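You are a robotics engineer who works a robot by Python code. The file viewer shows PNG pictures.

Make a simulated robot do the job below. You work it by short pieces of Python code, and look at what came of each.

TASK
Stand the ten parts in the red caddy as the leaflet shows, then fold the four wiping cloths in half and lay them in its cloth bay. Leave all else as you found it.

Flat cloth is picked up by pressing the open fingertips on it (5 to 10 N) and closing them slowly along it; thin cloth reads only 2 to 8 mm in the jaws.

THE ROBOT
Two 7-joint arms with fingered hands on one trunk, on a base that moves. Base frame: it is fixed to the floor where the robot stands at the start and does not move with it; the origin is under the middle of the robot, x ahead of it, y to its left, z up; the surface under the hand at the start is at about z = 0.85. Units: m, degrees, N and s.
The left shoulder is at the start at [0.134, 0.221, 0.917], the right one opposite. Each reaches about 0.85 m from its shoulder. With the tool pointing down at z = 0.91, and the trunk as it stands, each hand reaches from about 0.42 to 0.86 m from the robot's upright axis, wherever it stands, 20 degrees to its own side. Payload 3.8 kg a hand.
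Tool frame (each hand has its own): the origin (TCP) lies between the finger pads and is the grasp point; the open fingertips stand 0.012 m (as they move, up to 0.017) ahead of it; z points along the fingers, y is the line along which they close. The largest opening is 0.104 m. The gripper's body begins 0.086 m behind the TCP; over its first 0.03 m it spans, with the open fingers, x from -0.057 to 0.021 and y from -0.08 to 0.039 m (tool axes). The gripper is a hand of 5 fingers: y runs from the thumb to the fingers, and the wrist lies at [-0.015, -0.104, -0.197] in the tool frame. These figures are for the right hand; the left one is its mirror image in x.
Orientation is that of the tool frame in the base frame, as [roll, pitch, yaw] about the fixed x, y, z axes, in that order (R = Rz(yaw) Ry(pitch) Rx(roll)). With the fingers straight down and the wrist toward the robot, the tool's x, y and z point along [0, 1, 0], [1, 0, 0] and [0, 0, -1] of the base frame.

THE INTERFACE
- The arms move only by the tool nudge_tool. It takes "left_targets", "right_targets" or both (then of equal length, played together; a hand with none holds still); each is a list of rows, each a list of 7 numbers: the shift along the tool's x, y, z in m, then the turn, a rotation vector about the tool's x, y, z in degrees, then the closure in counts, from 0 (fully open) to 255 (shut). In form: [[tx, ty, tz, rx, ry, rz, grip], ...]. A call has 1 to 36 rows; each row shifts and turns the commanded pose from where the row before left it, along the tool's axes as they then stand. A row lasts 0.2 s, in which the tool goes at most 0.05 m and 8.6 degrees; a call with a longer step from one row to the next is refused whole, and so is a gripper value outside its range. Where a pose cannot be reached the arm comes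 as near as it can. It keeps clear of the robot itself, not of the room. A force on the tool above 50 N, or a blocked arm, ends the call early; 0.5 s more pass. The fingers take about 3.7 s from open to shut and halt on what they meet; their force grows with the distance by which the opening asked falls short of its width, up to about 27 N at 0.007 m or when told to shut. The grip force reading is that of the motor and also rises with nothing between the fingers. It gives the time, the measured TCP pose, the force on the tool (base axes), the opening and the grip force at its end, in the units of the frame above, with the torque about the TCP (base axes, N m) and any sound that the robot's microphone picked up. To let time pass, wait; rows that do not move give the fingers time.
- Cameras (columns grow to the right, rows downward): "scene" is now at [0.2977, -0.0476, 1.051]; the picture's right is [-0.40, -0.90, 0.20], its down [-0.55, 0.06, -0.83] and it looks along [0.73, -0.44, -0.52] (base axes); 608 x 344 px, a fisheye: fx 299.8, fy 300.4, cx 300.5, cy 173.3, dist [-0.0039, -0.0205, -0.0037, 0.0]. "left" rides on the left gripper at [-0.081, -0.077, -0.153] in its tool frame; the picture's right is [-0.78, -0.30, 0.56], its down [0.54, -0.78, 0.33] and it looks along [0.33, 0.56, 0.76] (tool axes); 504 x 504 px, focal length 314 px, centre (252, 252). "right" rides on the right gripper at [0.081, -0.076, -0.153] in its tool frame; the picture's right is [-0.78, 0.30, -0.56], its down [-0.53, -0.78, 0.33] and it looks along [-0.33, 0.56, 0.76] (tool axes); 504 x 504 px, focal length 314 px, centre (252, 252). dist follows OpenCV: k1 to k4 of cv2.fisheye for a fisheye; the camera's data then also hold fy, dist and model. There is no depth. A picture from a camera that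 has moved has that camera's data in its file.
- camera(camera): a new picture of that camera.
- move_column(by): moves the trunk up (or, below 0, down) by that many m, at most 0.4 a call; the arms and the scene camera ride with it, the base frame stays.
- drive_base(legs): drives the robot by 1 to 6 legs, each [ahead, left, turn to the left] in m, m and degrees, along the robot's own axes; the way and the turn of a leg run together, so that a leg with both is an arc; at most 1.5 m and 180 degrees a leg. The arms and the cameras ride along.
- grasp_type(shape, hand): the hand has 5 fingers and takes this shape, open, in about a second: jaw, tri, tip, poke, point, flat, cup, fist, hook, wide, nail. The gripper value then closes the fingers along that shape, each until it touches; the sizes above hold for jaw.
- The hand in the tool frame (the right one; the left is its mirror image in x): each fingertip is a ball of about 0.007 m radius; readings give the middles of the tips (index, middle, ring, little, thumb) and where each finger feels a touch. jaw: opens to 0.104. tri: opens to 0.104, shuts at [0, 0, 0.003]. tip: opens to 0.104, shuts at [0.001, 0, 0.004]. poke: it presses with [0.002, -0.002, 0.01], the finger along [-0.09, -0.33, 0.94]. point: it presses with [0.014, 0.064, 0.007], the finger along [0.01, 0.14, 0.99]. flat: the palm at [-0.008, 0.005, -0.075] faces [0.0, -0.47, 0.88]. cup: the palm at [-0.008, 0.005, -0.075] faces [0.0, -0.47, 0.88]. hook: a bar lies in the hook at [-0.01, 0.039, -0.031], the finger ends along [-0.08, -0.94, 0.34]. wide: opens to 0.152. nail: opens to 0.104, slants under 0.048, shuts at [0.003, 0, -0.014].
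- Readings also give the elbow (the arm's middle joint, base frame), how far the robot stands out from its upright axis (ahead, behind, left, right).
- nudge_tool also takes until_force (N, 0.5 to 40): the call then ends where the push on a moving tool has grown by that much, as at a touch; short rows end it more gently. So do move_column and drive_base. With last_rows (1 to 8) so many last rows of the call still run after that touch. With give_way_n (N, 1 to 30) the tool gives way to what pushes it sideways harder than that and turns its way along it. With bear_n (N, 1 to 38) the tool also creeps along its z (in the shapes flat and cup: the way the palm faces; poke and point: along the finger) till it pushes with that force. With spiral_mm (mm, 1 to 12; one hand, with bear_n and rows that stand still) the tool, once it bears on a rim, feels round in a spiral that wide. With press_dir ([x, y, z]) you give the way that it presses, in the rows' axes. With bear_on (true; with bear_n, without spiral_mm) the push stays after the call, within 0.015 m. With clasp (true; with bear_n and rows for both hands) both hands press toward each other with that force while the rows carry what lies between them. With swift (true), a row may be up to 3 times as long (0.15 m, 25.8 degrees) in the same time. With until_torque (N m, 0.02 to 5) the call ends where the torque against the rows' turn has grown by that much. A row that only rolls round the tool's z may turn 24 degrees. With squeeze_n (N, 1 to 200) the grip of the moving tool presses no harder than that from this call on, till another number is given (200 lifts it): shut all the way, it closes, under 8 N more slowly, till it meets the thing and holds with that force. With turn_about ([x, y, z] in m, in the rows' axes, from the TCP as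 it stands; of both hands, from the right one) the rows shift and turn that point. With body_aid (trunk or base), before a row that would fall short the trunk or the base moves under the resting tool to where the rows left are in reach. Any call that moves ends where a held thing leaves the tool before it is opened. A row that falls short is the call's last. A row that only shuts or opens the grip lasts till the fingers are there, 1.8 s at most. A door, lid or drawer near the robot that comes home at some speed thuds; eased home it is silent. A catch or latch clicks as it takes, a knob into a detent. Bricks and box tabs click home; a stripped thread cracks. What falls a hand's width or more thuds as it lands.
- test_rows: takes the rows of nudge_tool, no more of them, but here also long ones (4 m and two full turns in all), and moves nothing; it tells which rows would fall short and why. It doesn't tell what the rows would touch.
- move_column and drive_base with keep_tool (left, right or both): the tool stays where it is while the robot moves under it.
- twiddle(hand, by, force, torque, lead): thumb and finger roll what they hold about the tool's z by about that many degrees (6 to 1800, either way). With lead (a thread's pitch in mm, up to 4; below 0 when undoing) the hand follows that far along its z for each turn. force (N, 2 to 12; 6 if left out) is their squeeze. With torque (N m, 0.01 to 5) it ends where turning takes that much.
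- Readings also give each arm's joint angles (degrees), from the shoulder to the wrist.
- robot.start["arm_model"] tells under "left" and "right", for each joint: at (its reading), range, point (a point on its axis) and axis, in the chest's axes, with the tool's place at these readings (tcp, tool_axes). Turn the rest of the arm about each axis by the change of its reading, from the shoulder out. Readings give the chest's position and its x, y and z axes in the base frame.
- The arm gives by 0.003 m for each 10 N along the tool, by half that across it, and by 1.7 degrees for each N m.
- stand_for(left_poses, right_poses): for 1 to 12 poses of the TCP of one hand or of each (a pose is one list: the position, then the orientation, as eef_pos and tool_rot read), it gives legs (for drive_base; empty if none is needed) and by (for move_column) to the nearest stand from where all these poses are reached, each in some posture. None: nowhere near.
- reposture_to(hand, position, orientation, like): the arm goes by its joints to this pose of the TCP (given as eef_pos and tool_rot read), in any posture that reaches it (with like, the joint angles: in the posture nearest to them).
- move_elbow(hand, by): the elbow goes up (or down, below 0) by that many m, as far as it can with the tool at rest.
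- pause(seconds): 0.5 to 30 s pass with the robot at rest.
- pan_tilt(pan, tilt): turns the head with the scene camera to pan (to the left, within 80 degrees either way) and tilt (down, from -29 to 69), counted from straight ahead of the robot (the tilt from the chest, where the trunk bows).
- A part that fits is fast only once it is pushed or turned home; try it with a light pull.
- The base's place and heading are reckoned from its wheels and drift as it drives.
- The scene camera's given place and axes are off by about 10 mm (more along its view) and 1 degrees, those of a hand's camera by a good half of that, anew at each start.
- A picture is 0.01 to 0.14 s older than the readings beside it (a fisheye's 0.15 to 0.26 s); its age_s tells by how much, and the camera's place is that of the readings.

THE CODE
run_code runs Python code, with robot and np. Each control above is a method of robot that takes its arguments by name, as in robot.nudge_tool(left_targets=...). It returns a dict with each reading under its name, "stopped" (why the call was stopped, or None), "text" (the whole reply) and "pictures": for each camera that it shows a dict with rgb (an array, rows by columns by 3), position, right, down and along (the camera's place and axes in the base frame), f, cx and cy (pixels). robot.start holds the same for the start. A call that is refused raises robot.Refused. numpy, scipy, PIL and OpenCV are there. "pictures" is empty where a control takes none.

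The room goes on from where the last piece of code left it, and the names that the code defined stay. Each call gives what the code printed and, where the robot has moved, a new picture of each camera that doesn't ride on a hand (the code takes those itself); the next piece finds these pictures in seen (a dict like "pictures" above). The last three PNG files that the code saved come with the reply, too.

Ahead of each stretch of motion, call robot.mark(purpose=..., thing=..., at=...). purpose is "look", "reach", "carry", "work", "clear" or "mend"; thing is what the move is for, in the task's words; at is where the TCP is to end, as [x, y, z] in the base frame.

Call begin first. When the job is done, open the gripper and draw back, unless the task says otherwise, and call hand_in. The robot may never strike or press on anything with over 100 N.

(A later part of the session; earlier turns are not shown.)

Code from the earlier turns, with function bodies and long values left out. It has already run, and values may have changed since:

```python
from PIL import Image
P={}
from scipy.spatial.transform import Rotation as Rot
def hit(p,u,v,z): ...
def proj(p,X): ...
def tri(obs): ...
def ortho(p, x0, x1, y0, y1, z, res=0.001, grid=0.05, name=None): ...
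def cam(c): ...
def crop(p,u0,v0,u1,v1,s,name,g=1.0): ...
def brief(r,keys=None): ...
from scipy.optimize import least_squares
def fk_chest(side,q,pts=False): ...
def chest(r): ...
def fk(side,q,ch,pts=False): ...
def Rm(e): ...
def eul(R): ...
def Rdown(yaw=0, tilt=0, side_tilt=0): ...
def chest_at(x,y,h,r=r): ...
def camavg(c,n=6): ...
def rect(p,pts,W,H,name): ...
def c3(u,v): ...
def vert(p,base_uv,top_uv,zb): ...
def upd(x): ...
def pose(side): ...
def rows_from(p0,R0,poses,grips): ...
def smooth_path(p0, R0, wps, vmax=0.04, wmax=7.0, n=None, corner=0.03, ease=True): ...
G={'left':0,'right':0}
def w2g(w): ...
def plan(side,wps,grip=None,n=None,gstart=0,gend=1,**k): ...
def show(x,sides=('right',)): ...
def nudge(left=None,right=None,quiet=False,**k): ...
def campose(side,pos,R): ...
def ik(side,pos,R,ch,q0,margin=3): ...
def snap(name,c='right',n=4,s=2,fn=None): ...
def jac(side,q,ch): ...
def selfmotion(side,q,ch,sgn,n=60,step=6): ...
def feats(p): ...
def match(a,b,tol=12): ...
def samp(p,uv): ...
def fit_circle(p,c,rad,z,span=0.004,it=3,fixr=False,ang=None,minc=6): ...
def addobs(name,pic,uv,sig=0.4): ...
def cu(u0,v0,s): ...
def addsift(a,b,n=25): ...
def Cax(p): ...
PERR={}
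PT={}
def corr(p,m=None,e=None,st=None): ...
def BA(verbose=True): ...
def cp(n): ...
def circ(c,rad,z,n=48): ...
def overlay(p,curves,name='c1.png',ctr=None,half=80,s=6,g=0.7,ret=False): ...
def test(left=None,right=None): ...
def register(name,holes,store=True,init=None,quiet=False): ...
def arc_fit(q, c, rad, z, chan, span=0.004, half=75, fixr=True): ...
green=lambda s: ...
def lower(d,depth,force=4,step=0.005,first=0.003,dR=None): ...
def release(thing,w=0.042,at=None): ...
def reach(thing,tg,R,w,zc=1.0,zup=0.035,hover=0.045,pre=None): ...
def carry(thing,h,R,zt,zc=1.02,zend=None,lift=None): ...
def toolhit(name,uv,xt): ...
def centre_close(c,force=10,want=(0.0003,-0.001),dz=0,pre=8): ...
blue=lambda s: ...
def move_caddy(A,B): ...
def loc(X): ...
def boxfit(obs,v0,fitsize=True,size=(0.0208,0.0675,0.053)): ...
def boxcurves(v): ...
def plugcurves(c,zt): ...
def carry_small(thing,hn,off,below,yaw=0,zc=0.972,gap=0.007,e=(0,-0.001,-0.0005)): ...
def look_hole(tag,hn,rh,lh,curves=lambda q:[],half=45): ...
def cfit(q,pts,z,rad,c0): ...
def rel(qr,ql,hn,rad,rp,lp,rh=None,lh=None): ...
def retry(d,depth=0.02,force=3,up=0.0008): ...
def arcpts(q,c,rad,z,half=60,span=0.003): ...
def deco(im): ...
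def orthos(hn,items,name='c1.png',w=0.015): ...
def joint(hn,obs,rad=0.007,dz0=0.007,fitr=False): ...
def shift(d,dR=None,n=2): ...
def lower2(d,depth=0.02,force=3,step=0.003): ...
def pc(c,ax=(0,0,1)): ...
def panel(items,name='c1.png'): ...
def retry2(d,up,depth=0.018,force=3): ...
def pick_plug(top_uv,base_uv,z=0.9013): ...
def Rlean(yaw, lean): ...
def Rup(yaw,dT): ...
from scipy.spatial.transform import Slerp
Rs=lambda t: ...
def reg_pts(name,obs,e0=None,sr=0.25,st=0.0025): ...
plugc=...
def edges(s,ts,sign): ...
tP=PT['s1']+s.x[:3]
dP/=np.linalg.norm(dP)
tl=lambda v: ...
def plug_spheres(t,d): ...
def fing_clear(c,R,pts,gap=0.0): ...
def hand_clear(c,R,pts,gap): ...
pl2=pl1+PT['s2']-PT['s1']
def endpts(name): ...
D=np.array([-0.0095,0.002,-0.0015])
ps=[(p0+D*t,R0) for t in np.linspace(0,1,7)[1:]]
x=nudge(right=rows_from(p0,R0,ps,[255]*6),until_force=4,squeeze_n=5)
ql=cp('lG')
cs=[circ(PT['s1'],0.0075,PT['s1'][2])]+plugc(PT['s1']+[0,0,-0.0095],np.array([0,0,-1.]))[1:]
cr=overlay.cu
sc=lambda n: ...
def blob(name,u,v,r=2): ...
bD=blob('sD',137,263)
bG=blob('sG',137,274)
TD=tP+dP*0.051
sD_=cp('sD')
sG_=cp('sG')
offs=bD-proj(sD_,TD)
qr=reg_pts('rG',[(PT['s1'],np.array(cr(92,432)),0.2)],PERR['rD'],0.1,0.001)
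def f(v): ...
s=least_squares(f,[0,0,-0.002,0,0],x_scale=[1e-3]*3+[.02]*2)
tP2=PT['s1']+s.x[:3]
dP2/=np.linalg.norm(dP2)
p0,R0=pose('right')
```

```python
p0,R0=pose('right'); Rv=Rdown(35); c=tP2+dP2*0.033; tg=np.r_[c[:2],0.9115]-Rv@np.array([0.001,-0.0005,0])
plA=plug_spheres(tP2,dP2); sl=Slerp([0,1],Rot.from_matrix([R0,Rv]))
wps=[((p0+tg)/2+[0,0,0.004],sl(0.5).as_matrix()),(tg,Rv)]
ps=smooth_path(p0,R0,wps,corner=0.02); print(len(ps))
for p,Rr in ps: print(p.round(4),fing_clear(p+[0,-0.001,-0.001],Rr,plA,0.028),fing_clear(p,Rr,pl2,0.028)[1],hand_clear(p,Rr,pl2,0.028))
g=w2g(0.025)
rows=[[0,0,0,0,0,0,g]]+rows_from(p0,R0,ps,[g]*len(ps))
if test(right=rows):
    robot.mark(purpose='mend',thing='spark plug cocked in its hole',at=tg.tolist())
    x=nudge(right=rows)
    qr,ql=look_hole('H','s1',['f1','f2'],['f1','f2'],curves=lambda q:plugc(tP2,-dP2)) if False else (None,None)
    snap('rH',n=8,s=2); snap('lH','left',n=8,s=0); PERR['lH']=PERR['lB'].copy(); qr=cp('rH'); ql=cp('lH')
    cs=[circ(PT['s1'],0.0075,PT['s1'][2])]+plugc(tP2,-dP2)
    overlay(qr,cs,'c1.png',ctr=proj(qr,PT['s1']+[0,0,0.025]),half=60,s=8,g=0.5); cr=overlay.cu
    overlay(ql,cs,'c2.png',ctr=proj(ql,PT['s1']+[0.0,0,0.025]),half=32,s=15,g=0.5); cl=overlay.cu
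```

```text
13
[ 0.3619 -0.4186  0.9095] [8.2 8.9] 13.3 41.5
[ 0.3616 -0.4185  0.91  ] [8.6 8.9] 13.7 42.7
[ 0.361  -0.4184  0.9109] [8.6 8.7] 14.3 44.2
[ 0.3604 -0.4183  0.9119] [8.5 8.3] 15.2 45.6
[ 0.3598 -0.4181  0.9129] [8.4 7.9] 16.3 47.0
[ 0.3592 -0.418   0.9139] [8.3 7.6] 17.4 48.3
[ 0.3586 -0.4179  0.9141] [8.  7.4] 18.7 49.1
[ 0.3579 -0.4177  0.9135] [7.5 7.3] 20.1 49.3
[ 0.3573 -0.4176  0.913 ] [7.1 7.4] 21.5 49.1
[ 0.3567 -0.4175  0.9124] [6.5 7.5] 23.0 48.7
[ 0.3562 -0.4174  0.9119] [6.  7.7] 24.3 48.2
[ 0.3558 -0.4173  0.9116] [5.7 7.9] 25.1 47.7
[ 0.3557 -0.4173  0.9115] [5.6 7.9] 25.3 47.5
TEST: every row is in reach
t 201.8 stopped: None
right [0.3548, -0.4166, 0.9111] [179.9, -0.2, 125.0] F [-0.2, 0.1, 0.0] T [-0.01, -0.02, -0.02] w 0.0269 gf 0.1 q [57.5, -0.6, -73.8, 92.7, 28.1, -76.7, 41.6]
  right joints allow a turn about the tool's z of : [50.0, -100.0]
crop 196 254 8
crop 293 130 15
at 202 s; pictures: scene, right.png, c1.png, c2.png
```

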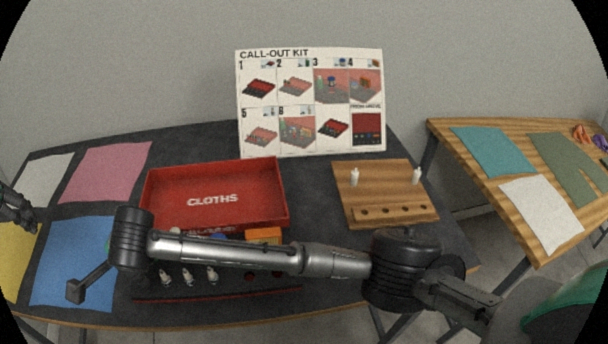

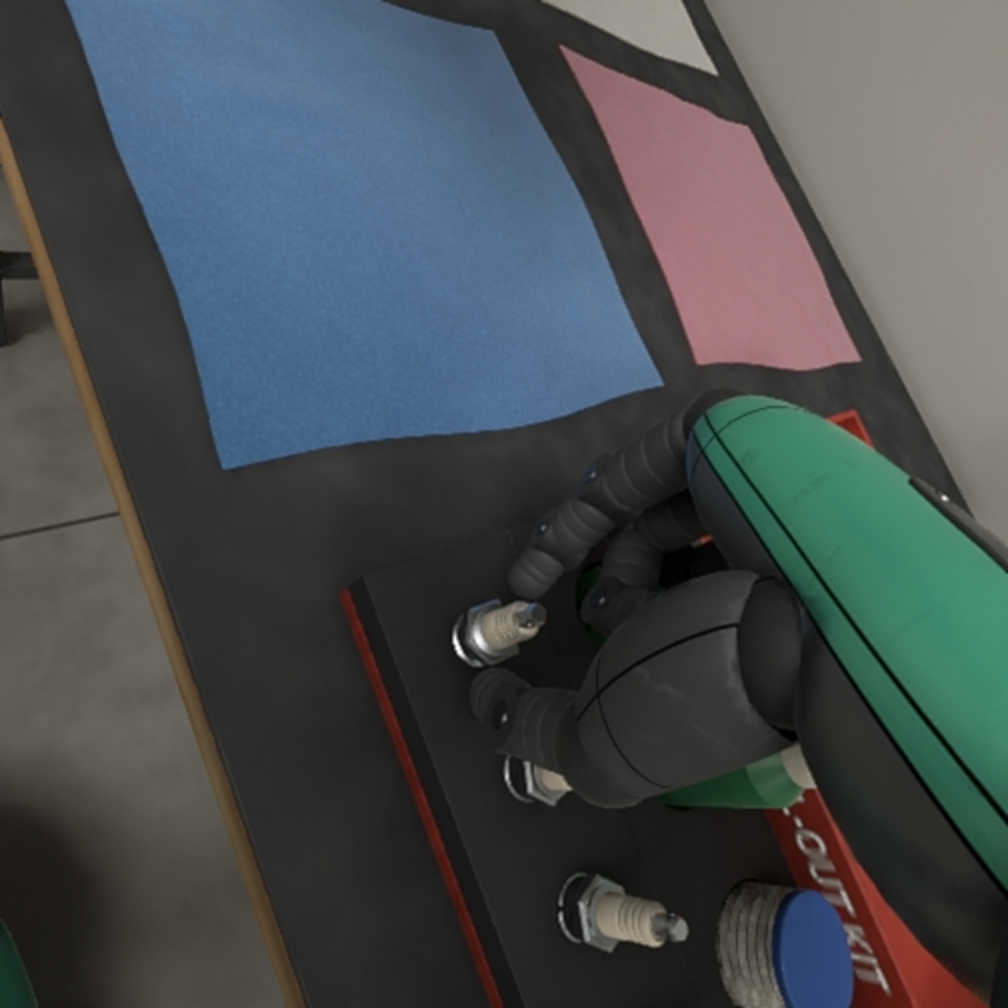

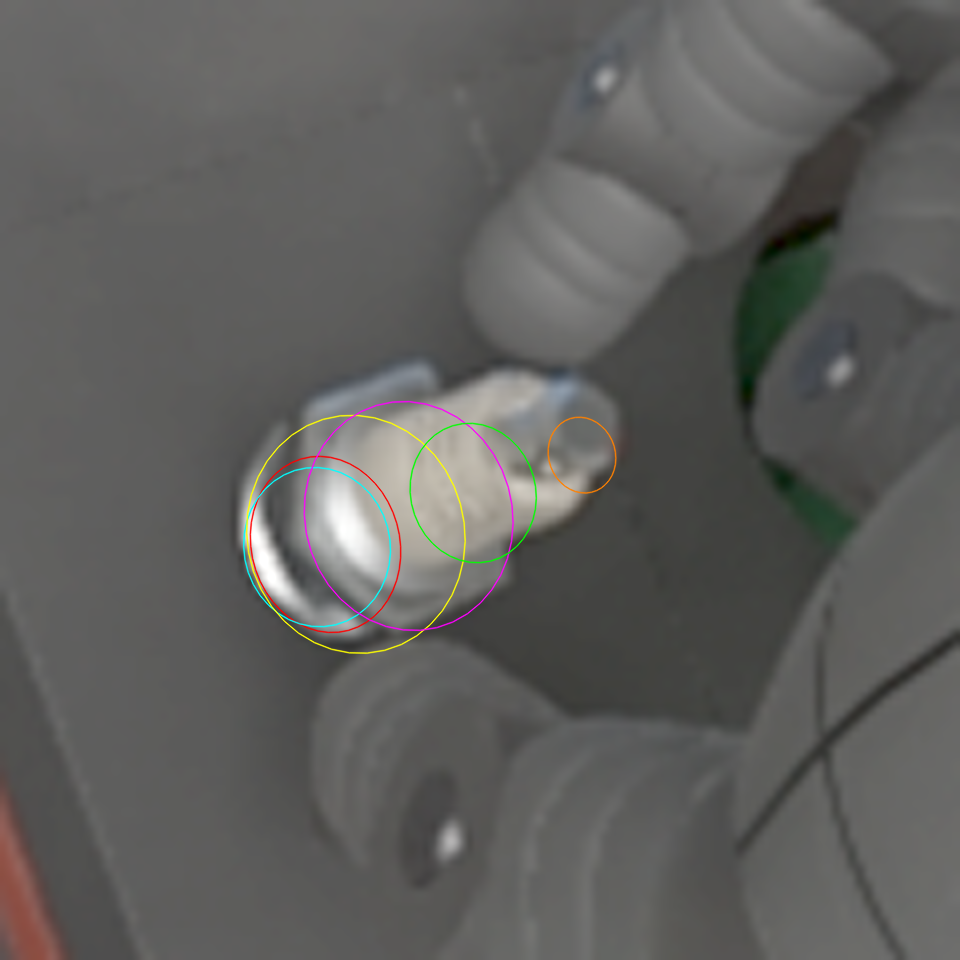

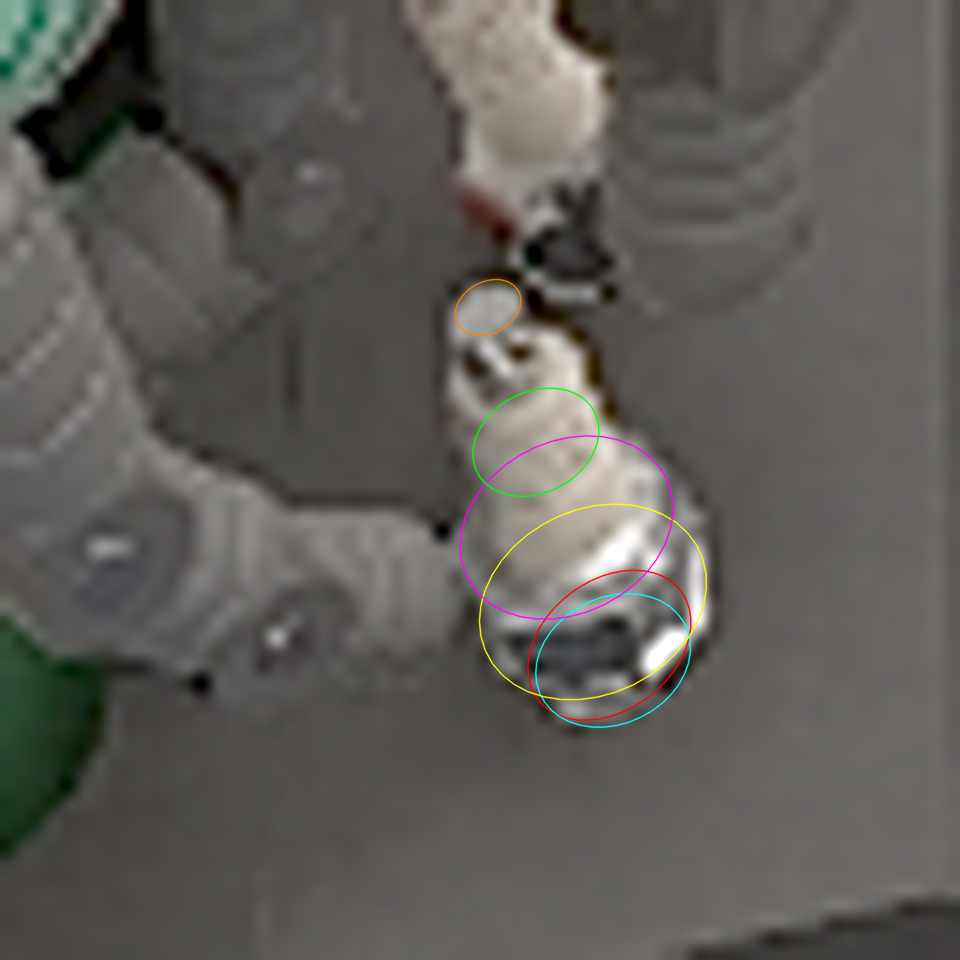

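```python
qr=reg_pts('rH',[(tP2+dP2*0.0515,np.array(cr(582,428)),0.3),(tP2+dP2*0.0095,np.array(cr(350,520)),0.4)],None,0.15,0.002)
e=PERR['rH']; p0,R0=pose('right')
c=tP2+dP2*0.033; print('plug in tool',R0.T@(c-p0-e[3:]))
x=centre_close(c-e[3:],force=7,want=(0.001,-0.0005),pre=14); print(x['right_fingertips'])
snap('rI',n=6,s=0); snap('lI','left',n=6,s=0); PERR['lI']=PERR['lB'].copy(); PERR['rI']=e.copy(); qr=cp('rI'); ql=cp('lI')
cs=[circ(PT['s1'],0.0075,PT['s1'][2])]+plugc(tP2,-dP2)
overlay(qr,cs,'c1.png',ctr=proj(qr,PT['s1']+[0,0,0.025]),half=60,s=8,g=0.5); cr=overlay.cu
overlay(ql,cs,'c2.png',ctr=proj(ql,PT['s1']+[0.0,0,0.025]),half=32,s=15,g=0.5); cl=overlay.cu
```

```text
rH [ 0.06 -0.13  0.02] [ 1.  -1.8 -2.7] 1.92
plug in tool [0.0019 0.     0.0015]
shift [0.0009 0.0005 0.    ]
t 204.0 stopped: None
right [0.3552, -0.4158, 0.9114] [179.9, -0.1, 125.1] F [0.8, -0.2, -0.1] T [0.05, -0.04, -0.01] w 0.005 gf 7.4 q [57.6, -0.8, -73.9, 92.5, 28.0, -76.6, 41.5]
  left_mean force : [-0.06, 0.18, -0.04]
  right_mean force : [1.1, 0.03, 0.18]
  right_touch : [[0.0011, 0.004, 0.0057], None, None, None, [0.0004, -0.0048, 0.0028]]
  right joints allow a turn about the tool's z of : [50.0, -100.0]
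[[0.0012, 0.0095, 0.0041], [-0.0081, -0.003, -0.054], [-0.0255, -0.0075, -0.0624], [-0.0361, -0.0069, -0.0675], [0.0002, -0.0098, 0.0032]]
crop 196 253 8
crop 293 130 15
at 204 s; pictures: scene, c1.png, c2.png
```

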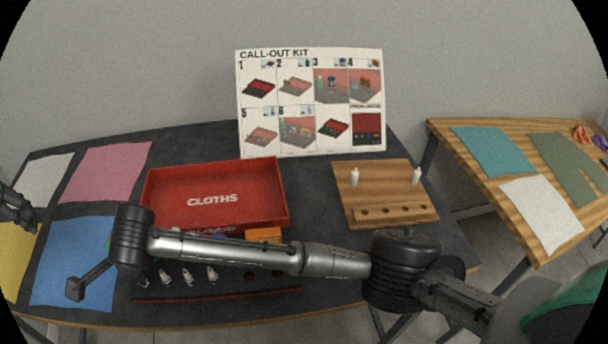

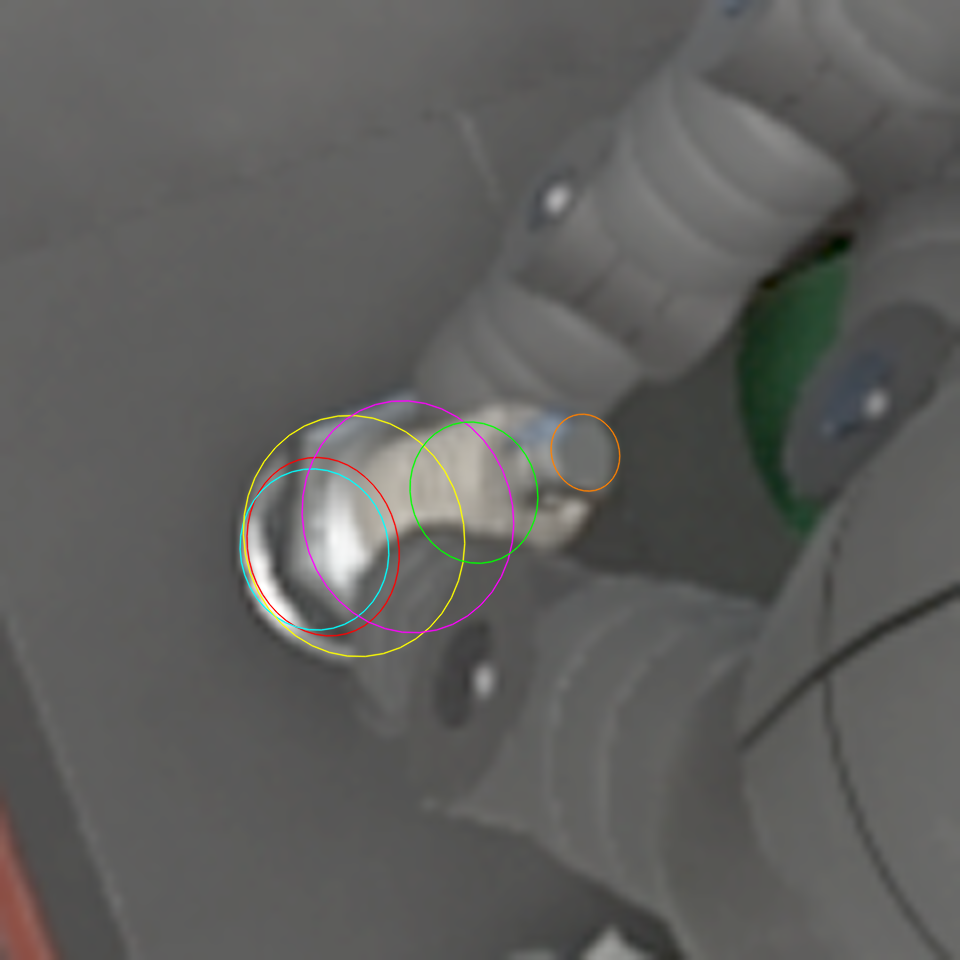

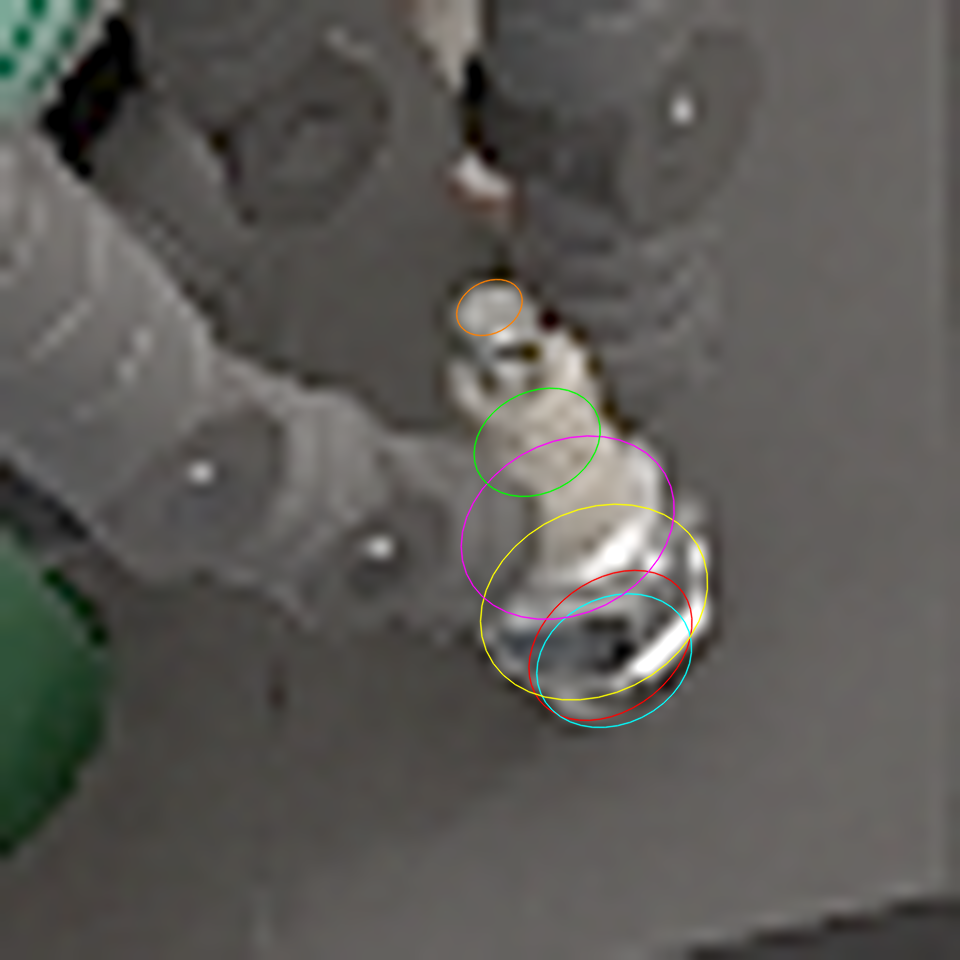

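```python
p0,R0=pose('right'); D=np.array([0.0056,-0.0016,-0.0005])
x=nudge(right=rows_from(p0,R0,[(p0+D*t,R0) for t in (0.25,0.5,0.75,1)],[255]*4),until_force=5); print(x['right_fingertips'])
snap('rJ',n=6,s=0); snap('lJ','left',n=6,s=0); PERR['lJ']=PERR['lB'].copy(); PERR['rJ']=e.copy(); qr=cp('rJ'); ql=cp('lJ')
up=np.array([0,0,-1.]); cs=[circ(PT['s1'],0.0075,PT['s1'][2])]+plugc(PT['s1']+[0,0,-0.003],up)
overlay(qr,cs,'c1.png',ctr=proj(qr,PT['s1']+[0,0,0.025]),half=60,s=8,g=0.5); cr=overlay.cu
overlay(ql,cs,'c2.png',ctr=proj(ql,PT['s1']+[0.0,0,0.025]),half=32,s=15,g=0.5); cl=overlay.cu
```

```text
t 205.1 stopped: None
right [0.3595, -0.4173, 0.9112] [179.9, -0.1, 125.1] F [-1.0, 0.2, 0.8] T [0.01, 0.0, -0.01] w 0.005 gf 7.0 q [57.8, -0.8, -73.5, 91.8, 28.4, -76.2, 40.9]
  right_touch : [[0.0008, 0.0037, 0.0053], None, None, None, [0.0014, -0.0052, 0.0027]]
  right joints allow a turn about the tool's z of : [50.0, -100.0]
[[0.0012, 0.0095, 0.0041], [-0.0084, -0.0011, -0.0594], [-0.0249, -0.0049, -0.0648], [-0.037, -0.0046, -0.0696], [0.0002, -0.0098, 0.0032]]
crop 190 255 8
crop 293 130 15
at 205 s; pictures: scene, c1.png, c2.png
```

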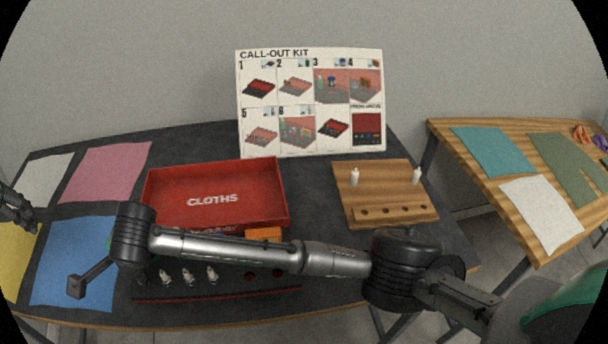

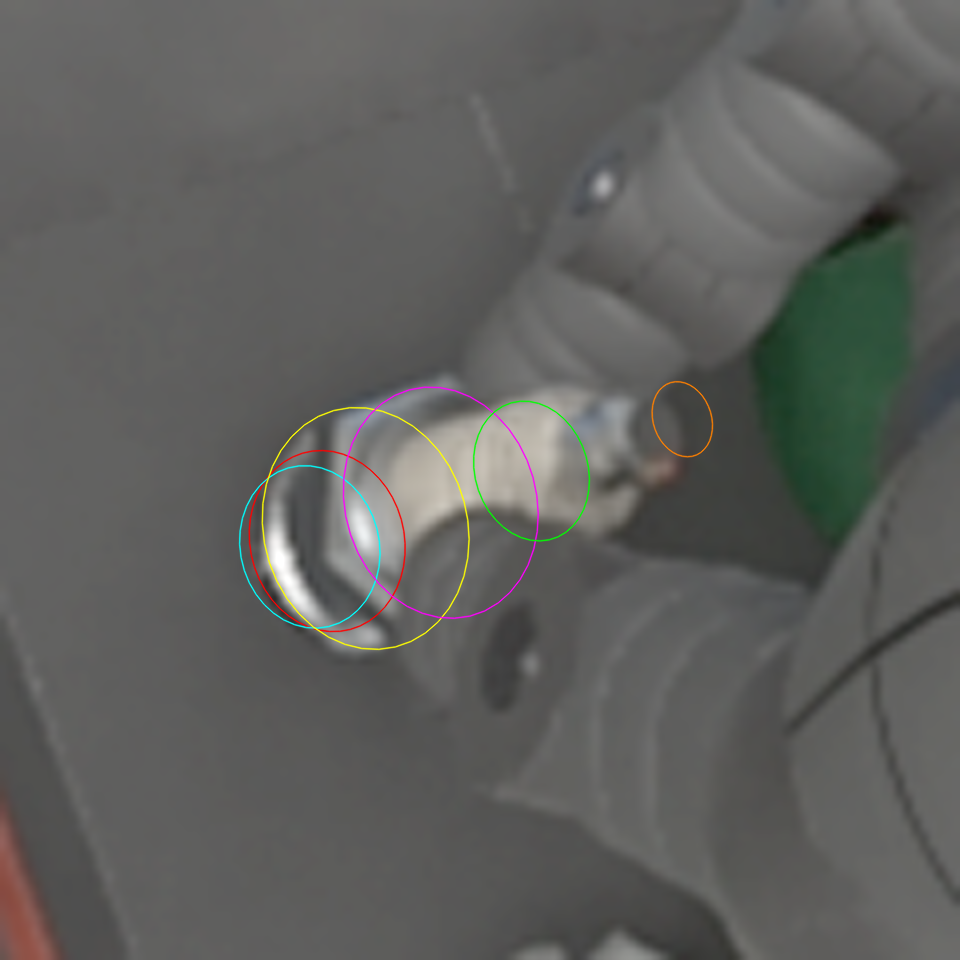

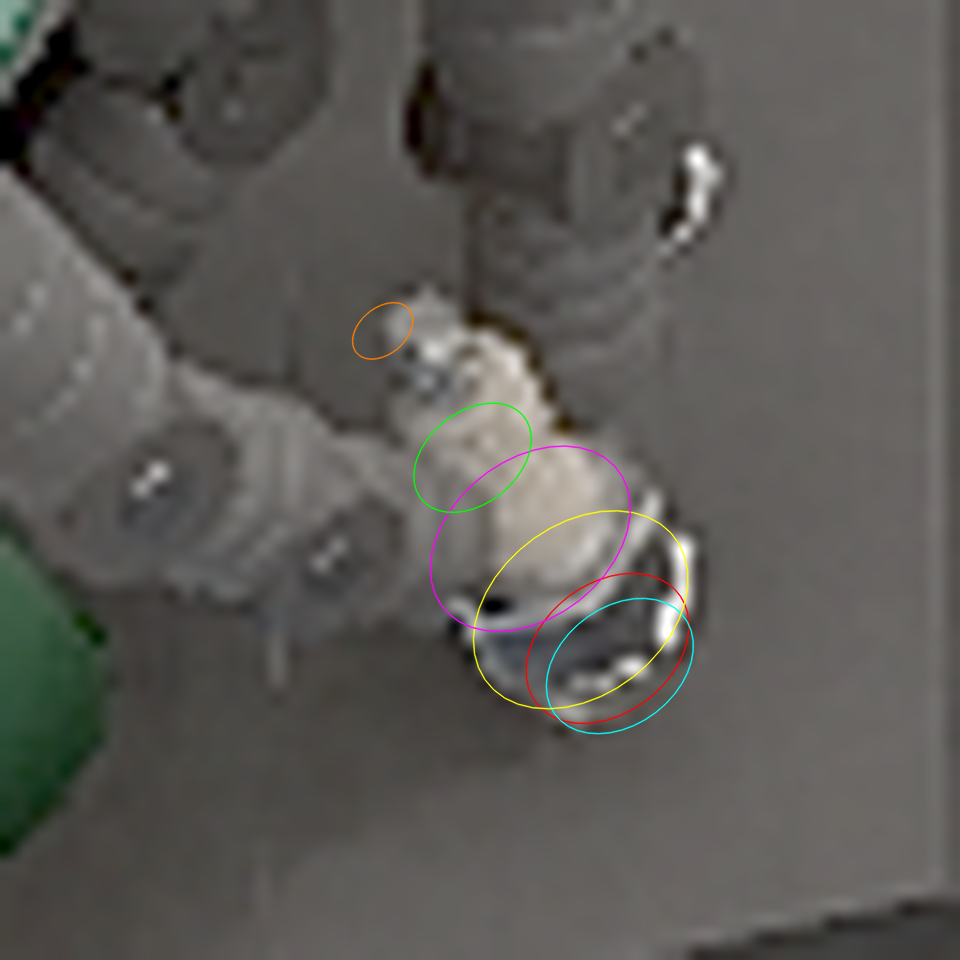

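```python
robot.mark(purpose='work',thing='spark plug',at=[0.3615,-0.417,0.9025])
x=lower2([0.002,0.0002],depth=0.0115,force=11,step=0.0017); print(x['right_fingertips'])
snap('rK',n=6,s=0); snap('lK','left',n=6,s=0); PERR['lK']=PERR['lB'].copy(); PERR['rK']=e.copy(); qr=cp('rK'); ql=cp('lK')
cs=[circ(PT['s1'],0.0075,PT['s1'][2])]+plugc(PT['s1']+[0,0,-0.0085],up)[1:]+plugc(PT['s2']+[0,0,-0.0085],up)[1:2]
overlay(qr,cs,'c1.png',ctr=proj(qr,PT['s1']+[0,0,0.025]),half=60,s=8,g=0.5); cr=overlay.cu
overlay(ql,cs,'c2.png',ctr=proj(ql,PT['s1']+[0.0,0,0.025]),half=32,s=15,g=0.5); cl=overlay.cu
```

```text
t 207.2 stopped: None
right [0.3625, -0.417, 0.9039] [179.7, -0.1, 125.1] F [0.0, 0.0, 7.0] T [0.01, 0.01, -0.01] w 0.005 gf 7.1 q [58.2, -0.5, -74.7, 90.8, 28.6, -74.4, 41.4]
  right_touch : [[0.0014, 0.0056, 0.0038], None, None, None, [-0.0001, -0.005, 0.0027]]
  right joints allow a turn about the tool's z of : [50.0, -100.0]
[[0.0012, 0.0095, 0.0041], [-0.0084, -0.0011, -0.0594], [-0.0249, -0.0049, -0.0648], [-0.037, -0.0046, -0.0696], [0.0002, -0.0098, 0.0032]]
crop 194 255 8
crop 293 130 15
at 207 s; pictures: scene, c1.png, c2.png
```

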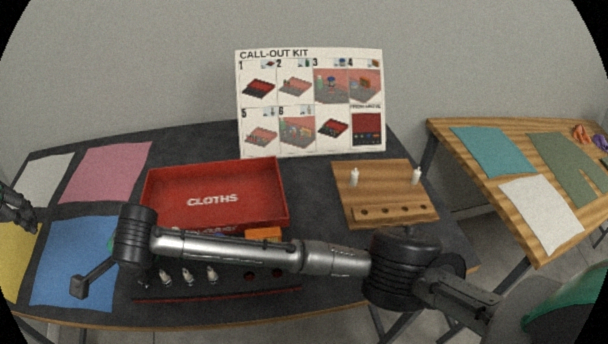

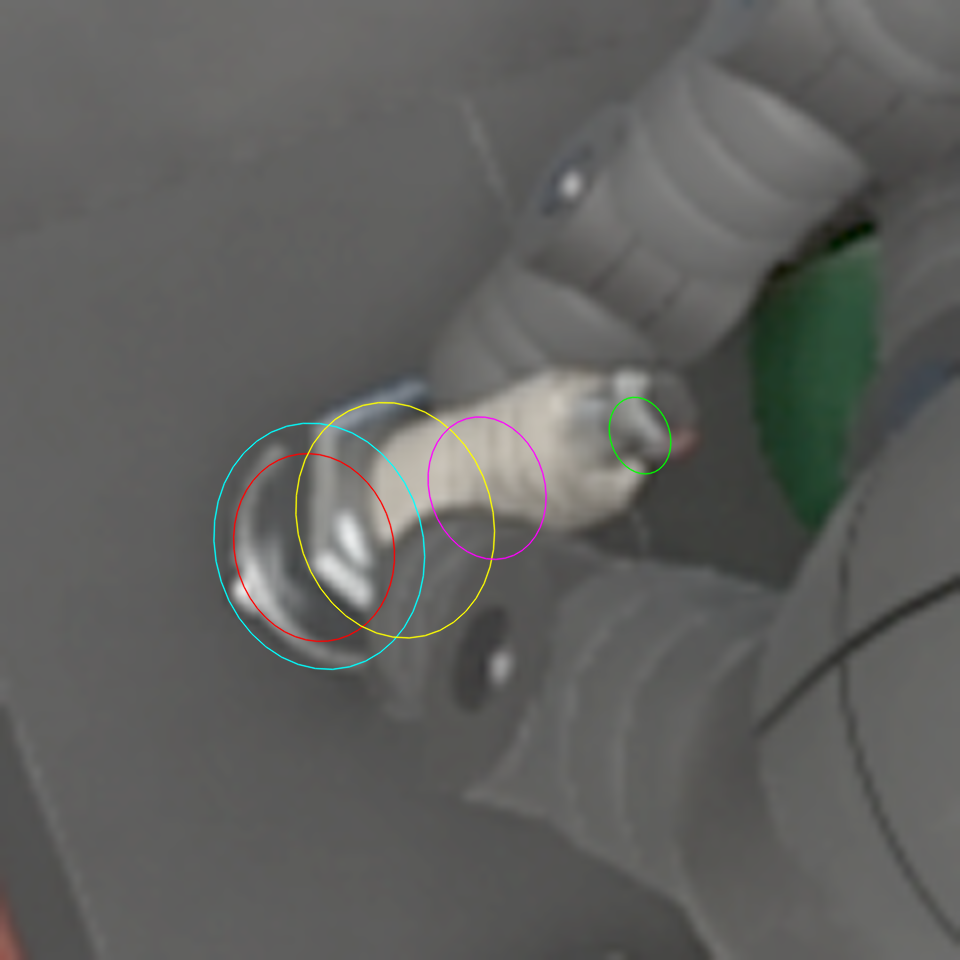

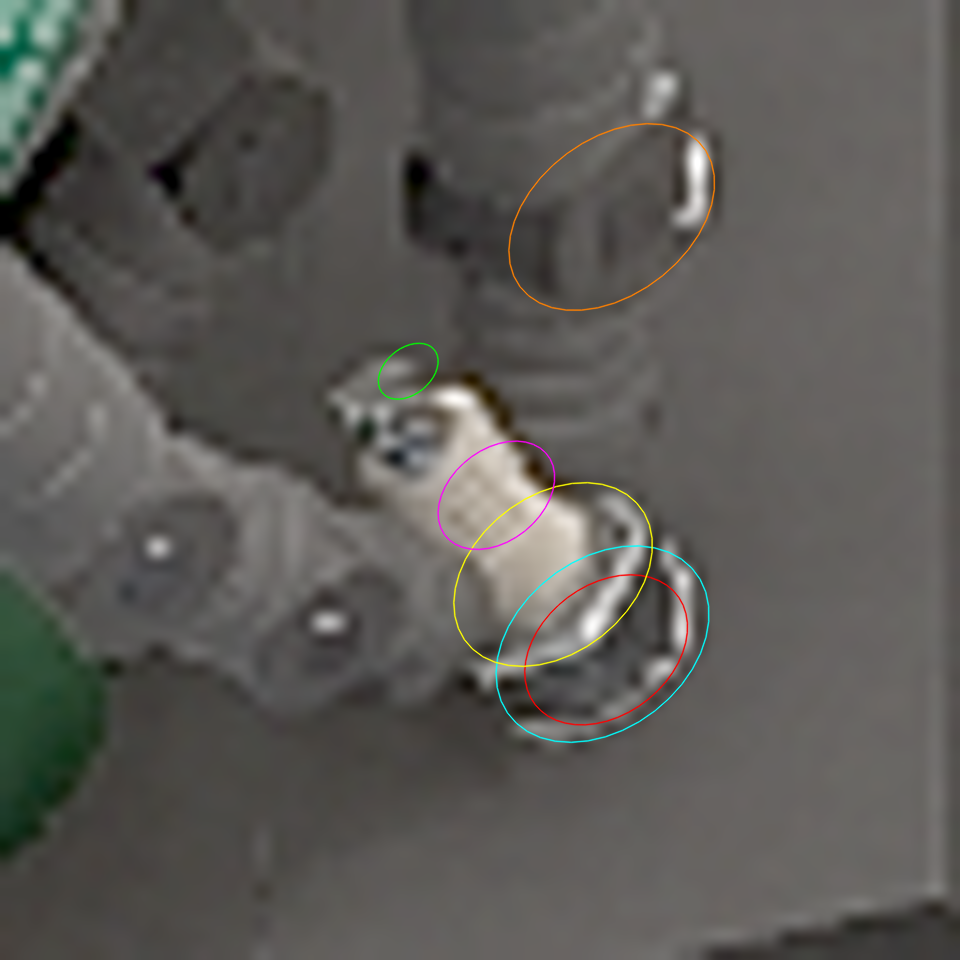

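```python
x=lower2([-0.0017,-0.001],depth=0.005,force=6,step=0.0012); print(x['right_fingertips'])
snap('rL',n=6,s=0); snap('lL','left',n=6,s=0); PERR['lL']=PERR['lB'].copy(); PERR['rL']=e.copy(); qr=cp('rL'); ql=cp('lL')
cs=[circ(PT['s1'],0.0075,PT['s1'][2])]+plugc(PT['s1']+[0,0,-0.0085],up)[1:]+plugc(PT['s3']+[0,0,-0.0085],up)[1::3]
overlay(qr,cs,'c1.png',ctr=proj(qr,PT['s2']+[0,0,0.025]),half=120,s=4,g=0.5); cr=overlay.cu
overlay(ql,cs,'c2.png',ctr=proj(ql,PT['s1']+[0.0,0,0.025]),half=32,s=15,g=0.5); cl=overlay.cu
```

```text
t 208.4 stopped: None
right [0.3612, -0.418, 0.9006] [179.6, -0.1, 125.1] F [1.3, 0.2, 8.2] T [0.03, 0.0, 0.0] w 0.0064 gf 7.6 q [57.7, -0.1, -75.0, 91.1, 28.1, -74.1, 41.7]
  right_touch : [[0.0013, 0.0049, 0.0046], None, None, None, [0.0007, -0.0049, 0.0028]]
  right joints allow a turn about the tool's z of : [50.0, -100.0]
[[0.0012, 0.0095, 0.0041], [-0.0084, -0.0011, -0.0594], [-0.0261, -0.004, -0.0651], [-0.037, -0.0046, -0.0696], [0.0009, -0.0109, 0.0023]]
crop 170 264 4
crop 293 130 15
at 208 s; pictures: scene, c1.png, c2.png
```

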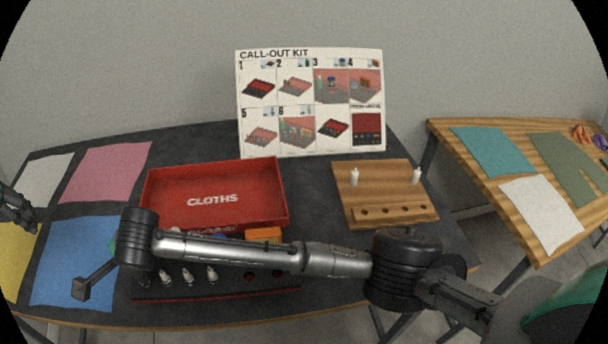

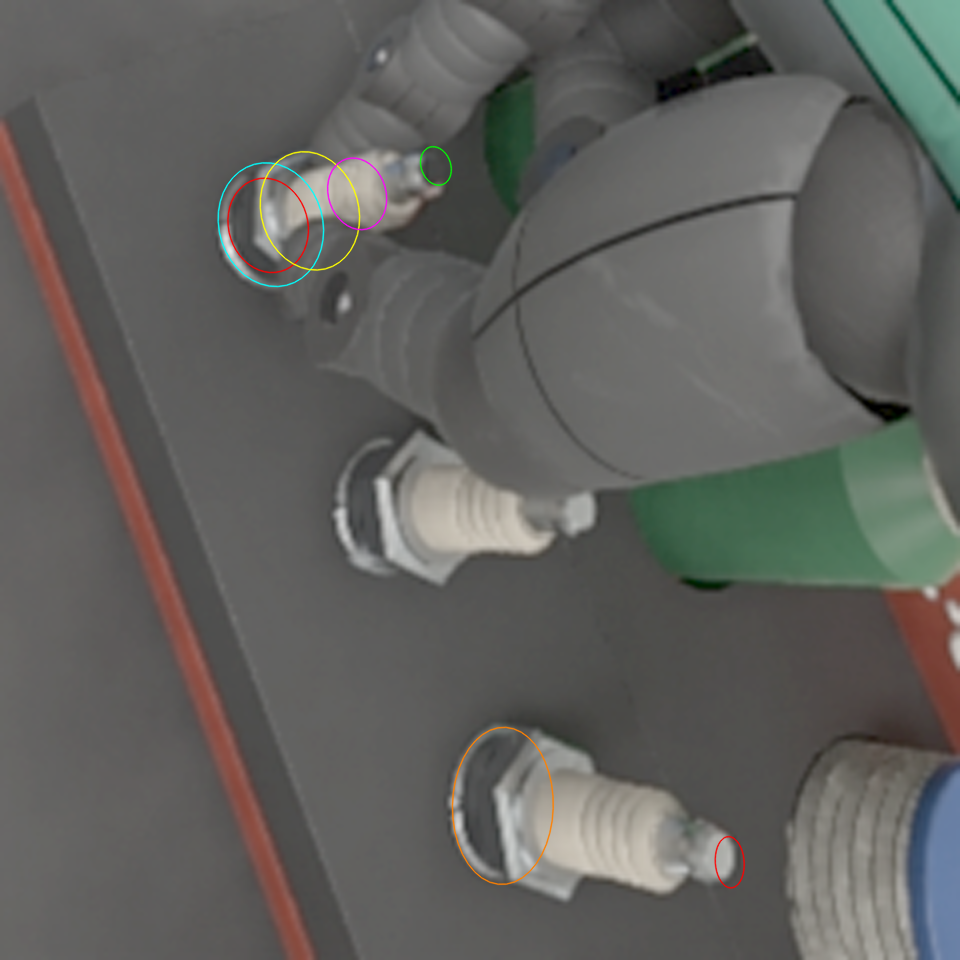

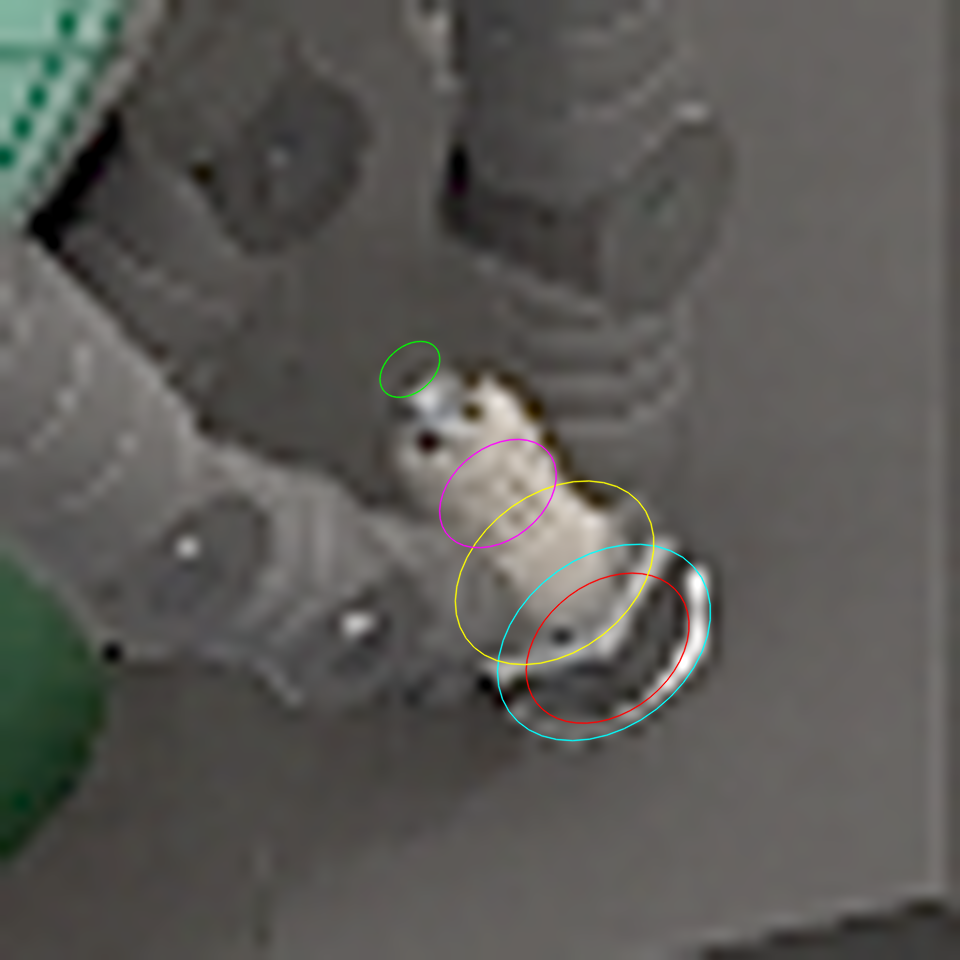

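```python
print({k:PT[k] for k in PT if k.startswith('ff')})
p0,R0=pose('right'); robot.mark(purpose='clear',thing='spark plug',at=(p0+[0,0,0.06]).tolist())
x=nudge(right=[[0,0,-0.0015,0,0,0,w2g(0.012)],[0,0,0,0,0,0,w2g(0.024)]],quiet=True)
ff1=np.array([0.5154,-0.9203,0.912]); Rg=Rdown(0)
p0,R0=pose('right'); hov=np.r_[ff1[:2],0.955]
wps=[(p0+[0,0,0.045],R0),(np.array([0.362,-0.46,0.985]),R0),(np.array([0.49,-0.87,0.985]),Rg),(hov,Rg)]
rows=plan('right',wps,corner=0.02); print(len(rows))
if test(right=rows):
    robot.mark(purpose='reach',thing='fuel filter',at=[ff1[0],ff1[1],0.893])
    x=nudge(right=rows)
    x=upd(robot.grasp_type(shape='tri',hand='right')); G['right']=0; show(x); print(x['right_fingertips'])
    snap('rM',n=6,s=2); snap('lM','left',n=6,s=0); PERR['lM']=PERR['lB'].copy(); ql=cp('lM')
    cs=sum([plugc(PT[h]+[0,0,-0.0085],up)[1::3] for h in ('s1','s2','s3','s4')],[])
    overlay(ql,cs,'c2.png',ctr=proj(ql,PT['s2']+[0.0,-0.02,0.025]),half=70,s=7,g=0.6)
```

```text
{'ff1': array([ 0.5154, -0.9203,  0.9118]), 'ff2': array([ 0.4701, -1.082 ,  0.9111])}
21
TEST: every row is in reach
t 214.5 stopped: None
right [0.5135, -0.9208, 0.9562] [-179.8, 0.0, 89.8] F [-0.1, 0.0, -0.1] T [0.0, -0.03, -0.01] w 0.0255 gf 0.1 q [55.7, 47.9, -44.0, 87.8, 50.6, -68.3, 22.0]
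  right joints allow a turn about the tool's z of : [120.0, -80.0]
t 215.4 stopped: None
right [0.5132, -0.9207, 0.9563] [-179.9, 0.0, 89.8] F [0.1, 0.0, 0.0] T [0.0, 0.01, -0.01] w 0.1005 gf 0.0 q [55.6, 47.9, -44.0, 87.8, 50.5, -68.3, 22.0]
[[0.0082, 0.0566, 0.0044], [-0.0095, 0.0526, 0.0039], [-0.025, -0.0074, -0.0554], [-0.0359, -0.0073, -0.0617], [-0.0004, -0.0587, 0.0015]]
crop 255 51 7
at 215 s; pictures: scene, right.png, c2.png
```

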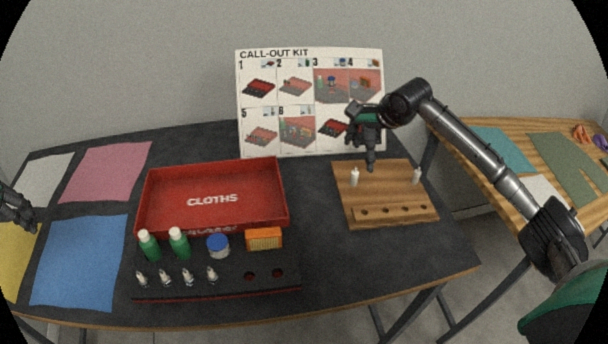

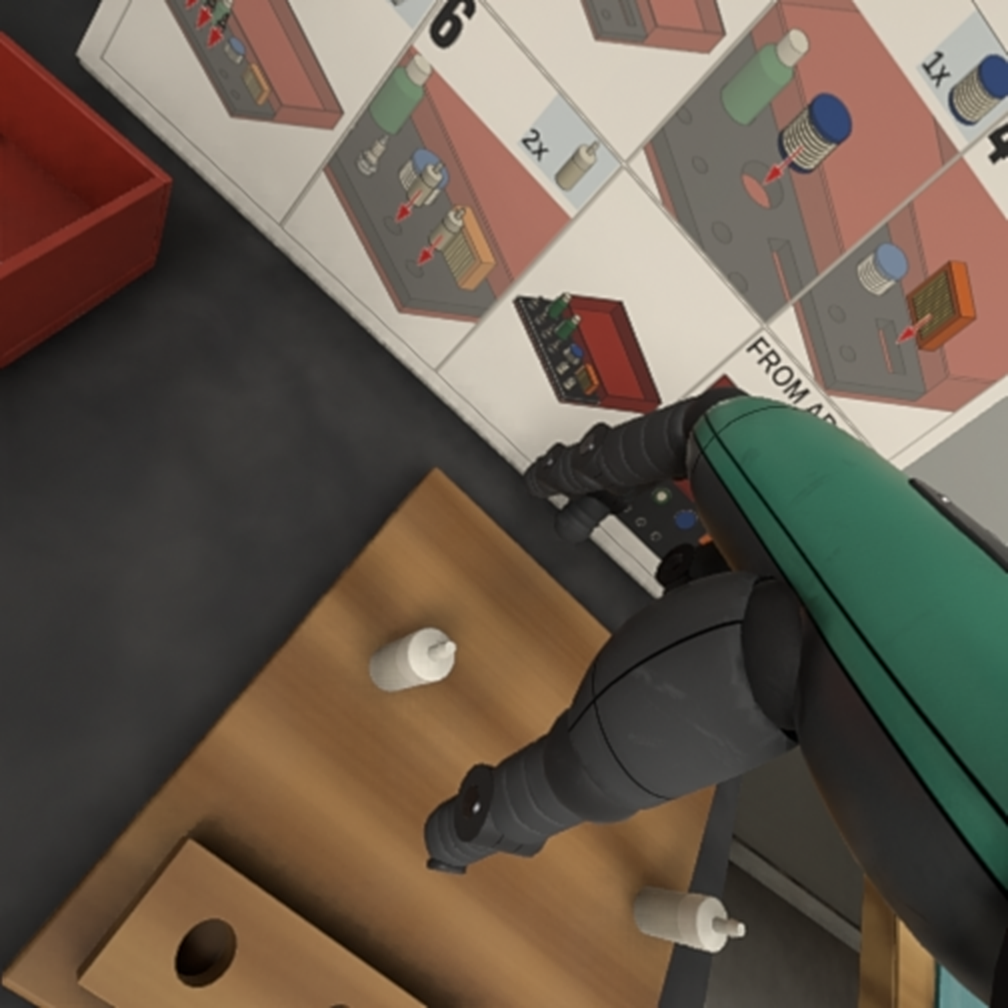

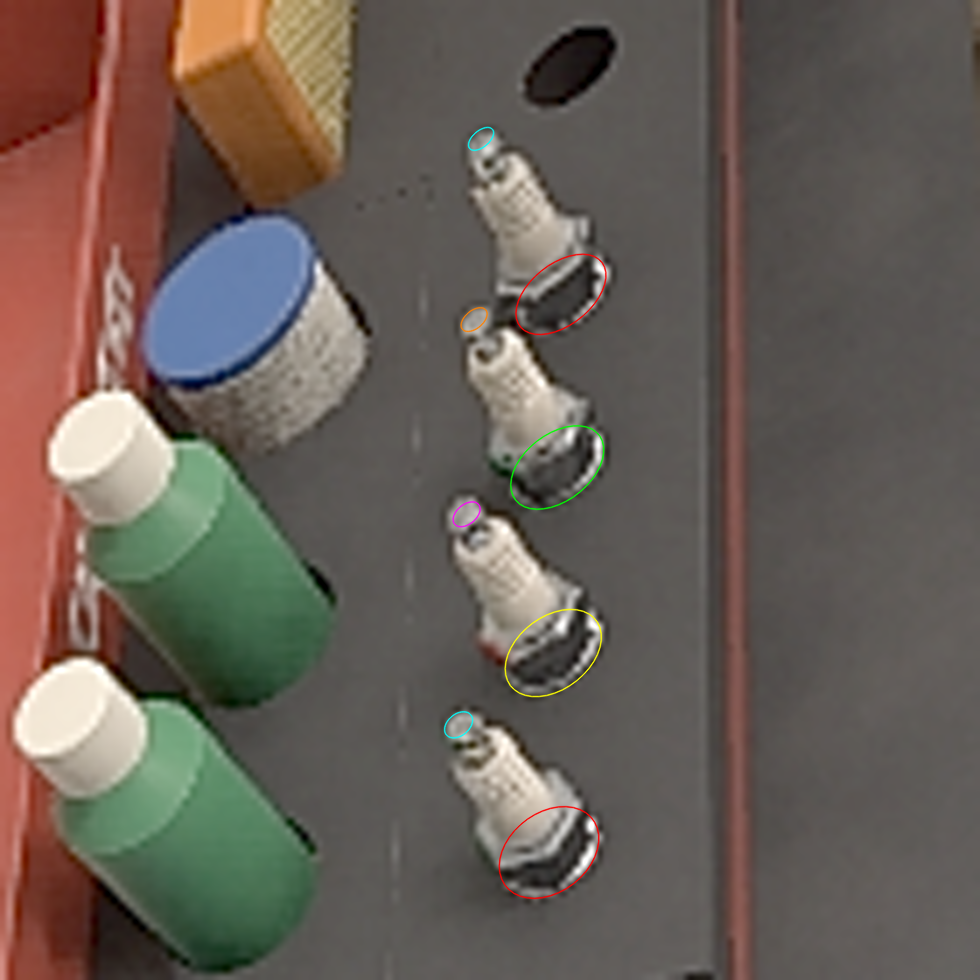

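```python
qr=cp('rM')
ffc=lambda c,z0=0.859,r=0.0094:[circ(c,r,z0),circ(c,r,z0+0.0405),circ(c,0.002,z0+0.053)]
overlay(qr,ffc(ff1),'c1.png',ctr=proj(qr,ff1-[0,0,0.025]),half=32,s=15,g=0.9); cr=overlay.cu
overlay(qr,ffc(PT['ff2']),'c2.png',ctr=proj(qr,PT['ff2']-[0,0,0.025]),half=36,s=13,g=0.9); cr2=overlay.cu
wh=lambda s:s[...,2]
print(arc_fit(qr,ff1,0.0094,0.859,wh,fixr=False))
```

```text
crop 176 295 15
crop 308 422 13
(array([ 0.5144, -0.9209]), np.float64(0.008415173314170426), np.float64(0.1), 31)
at 215 s; pictures: c1.png, c2.png
```

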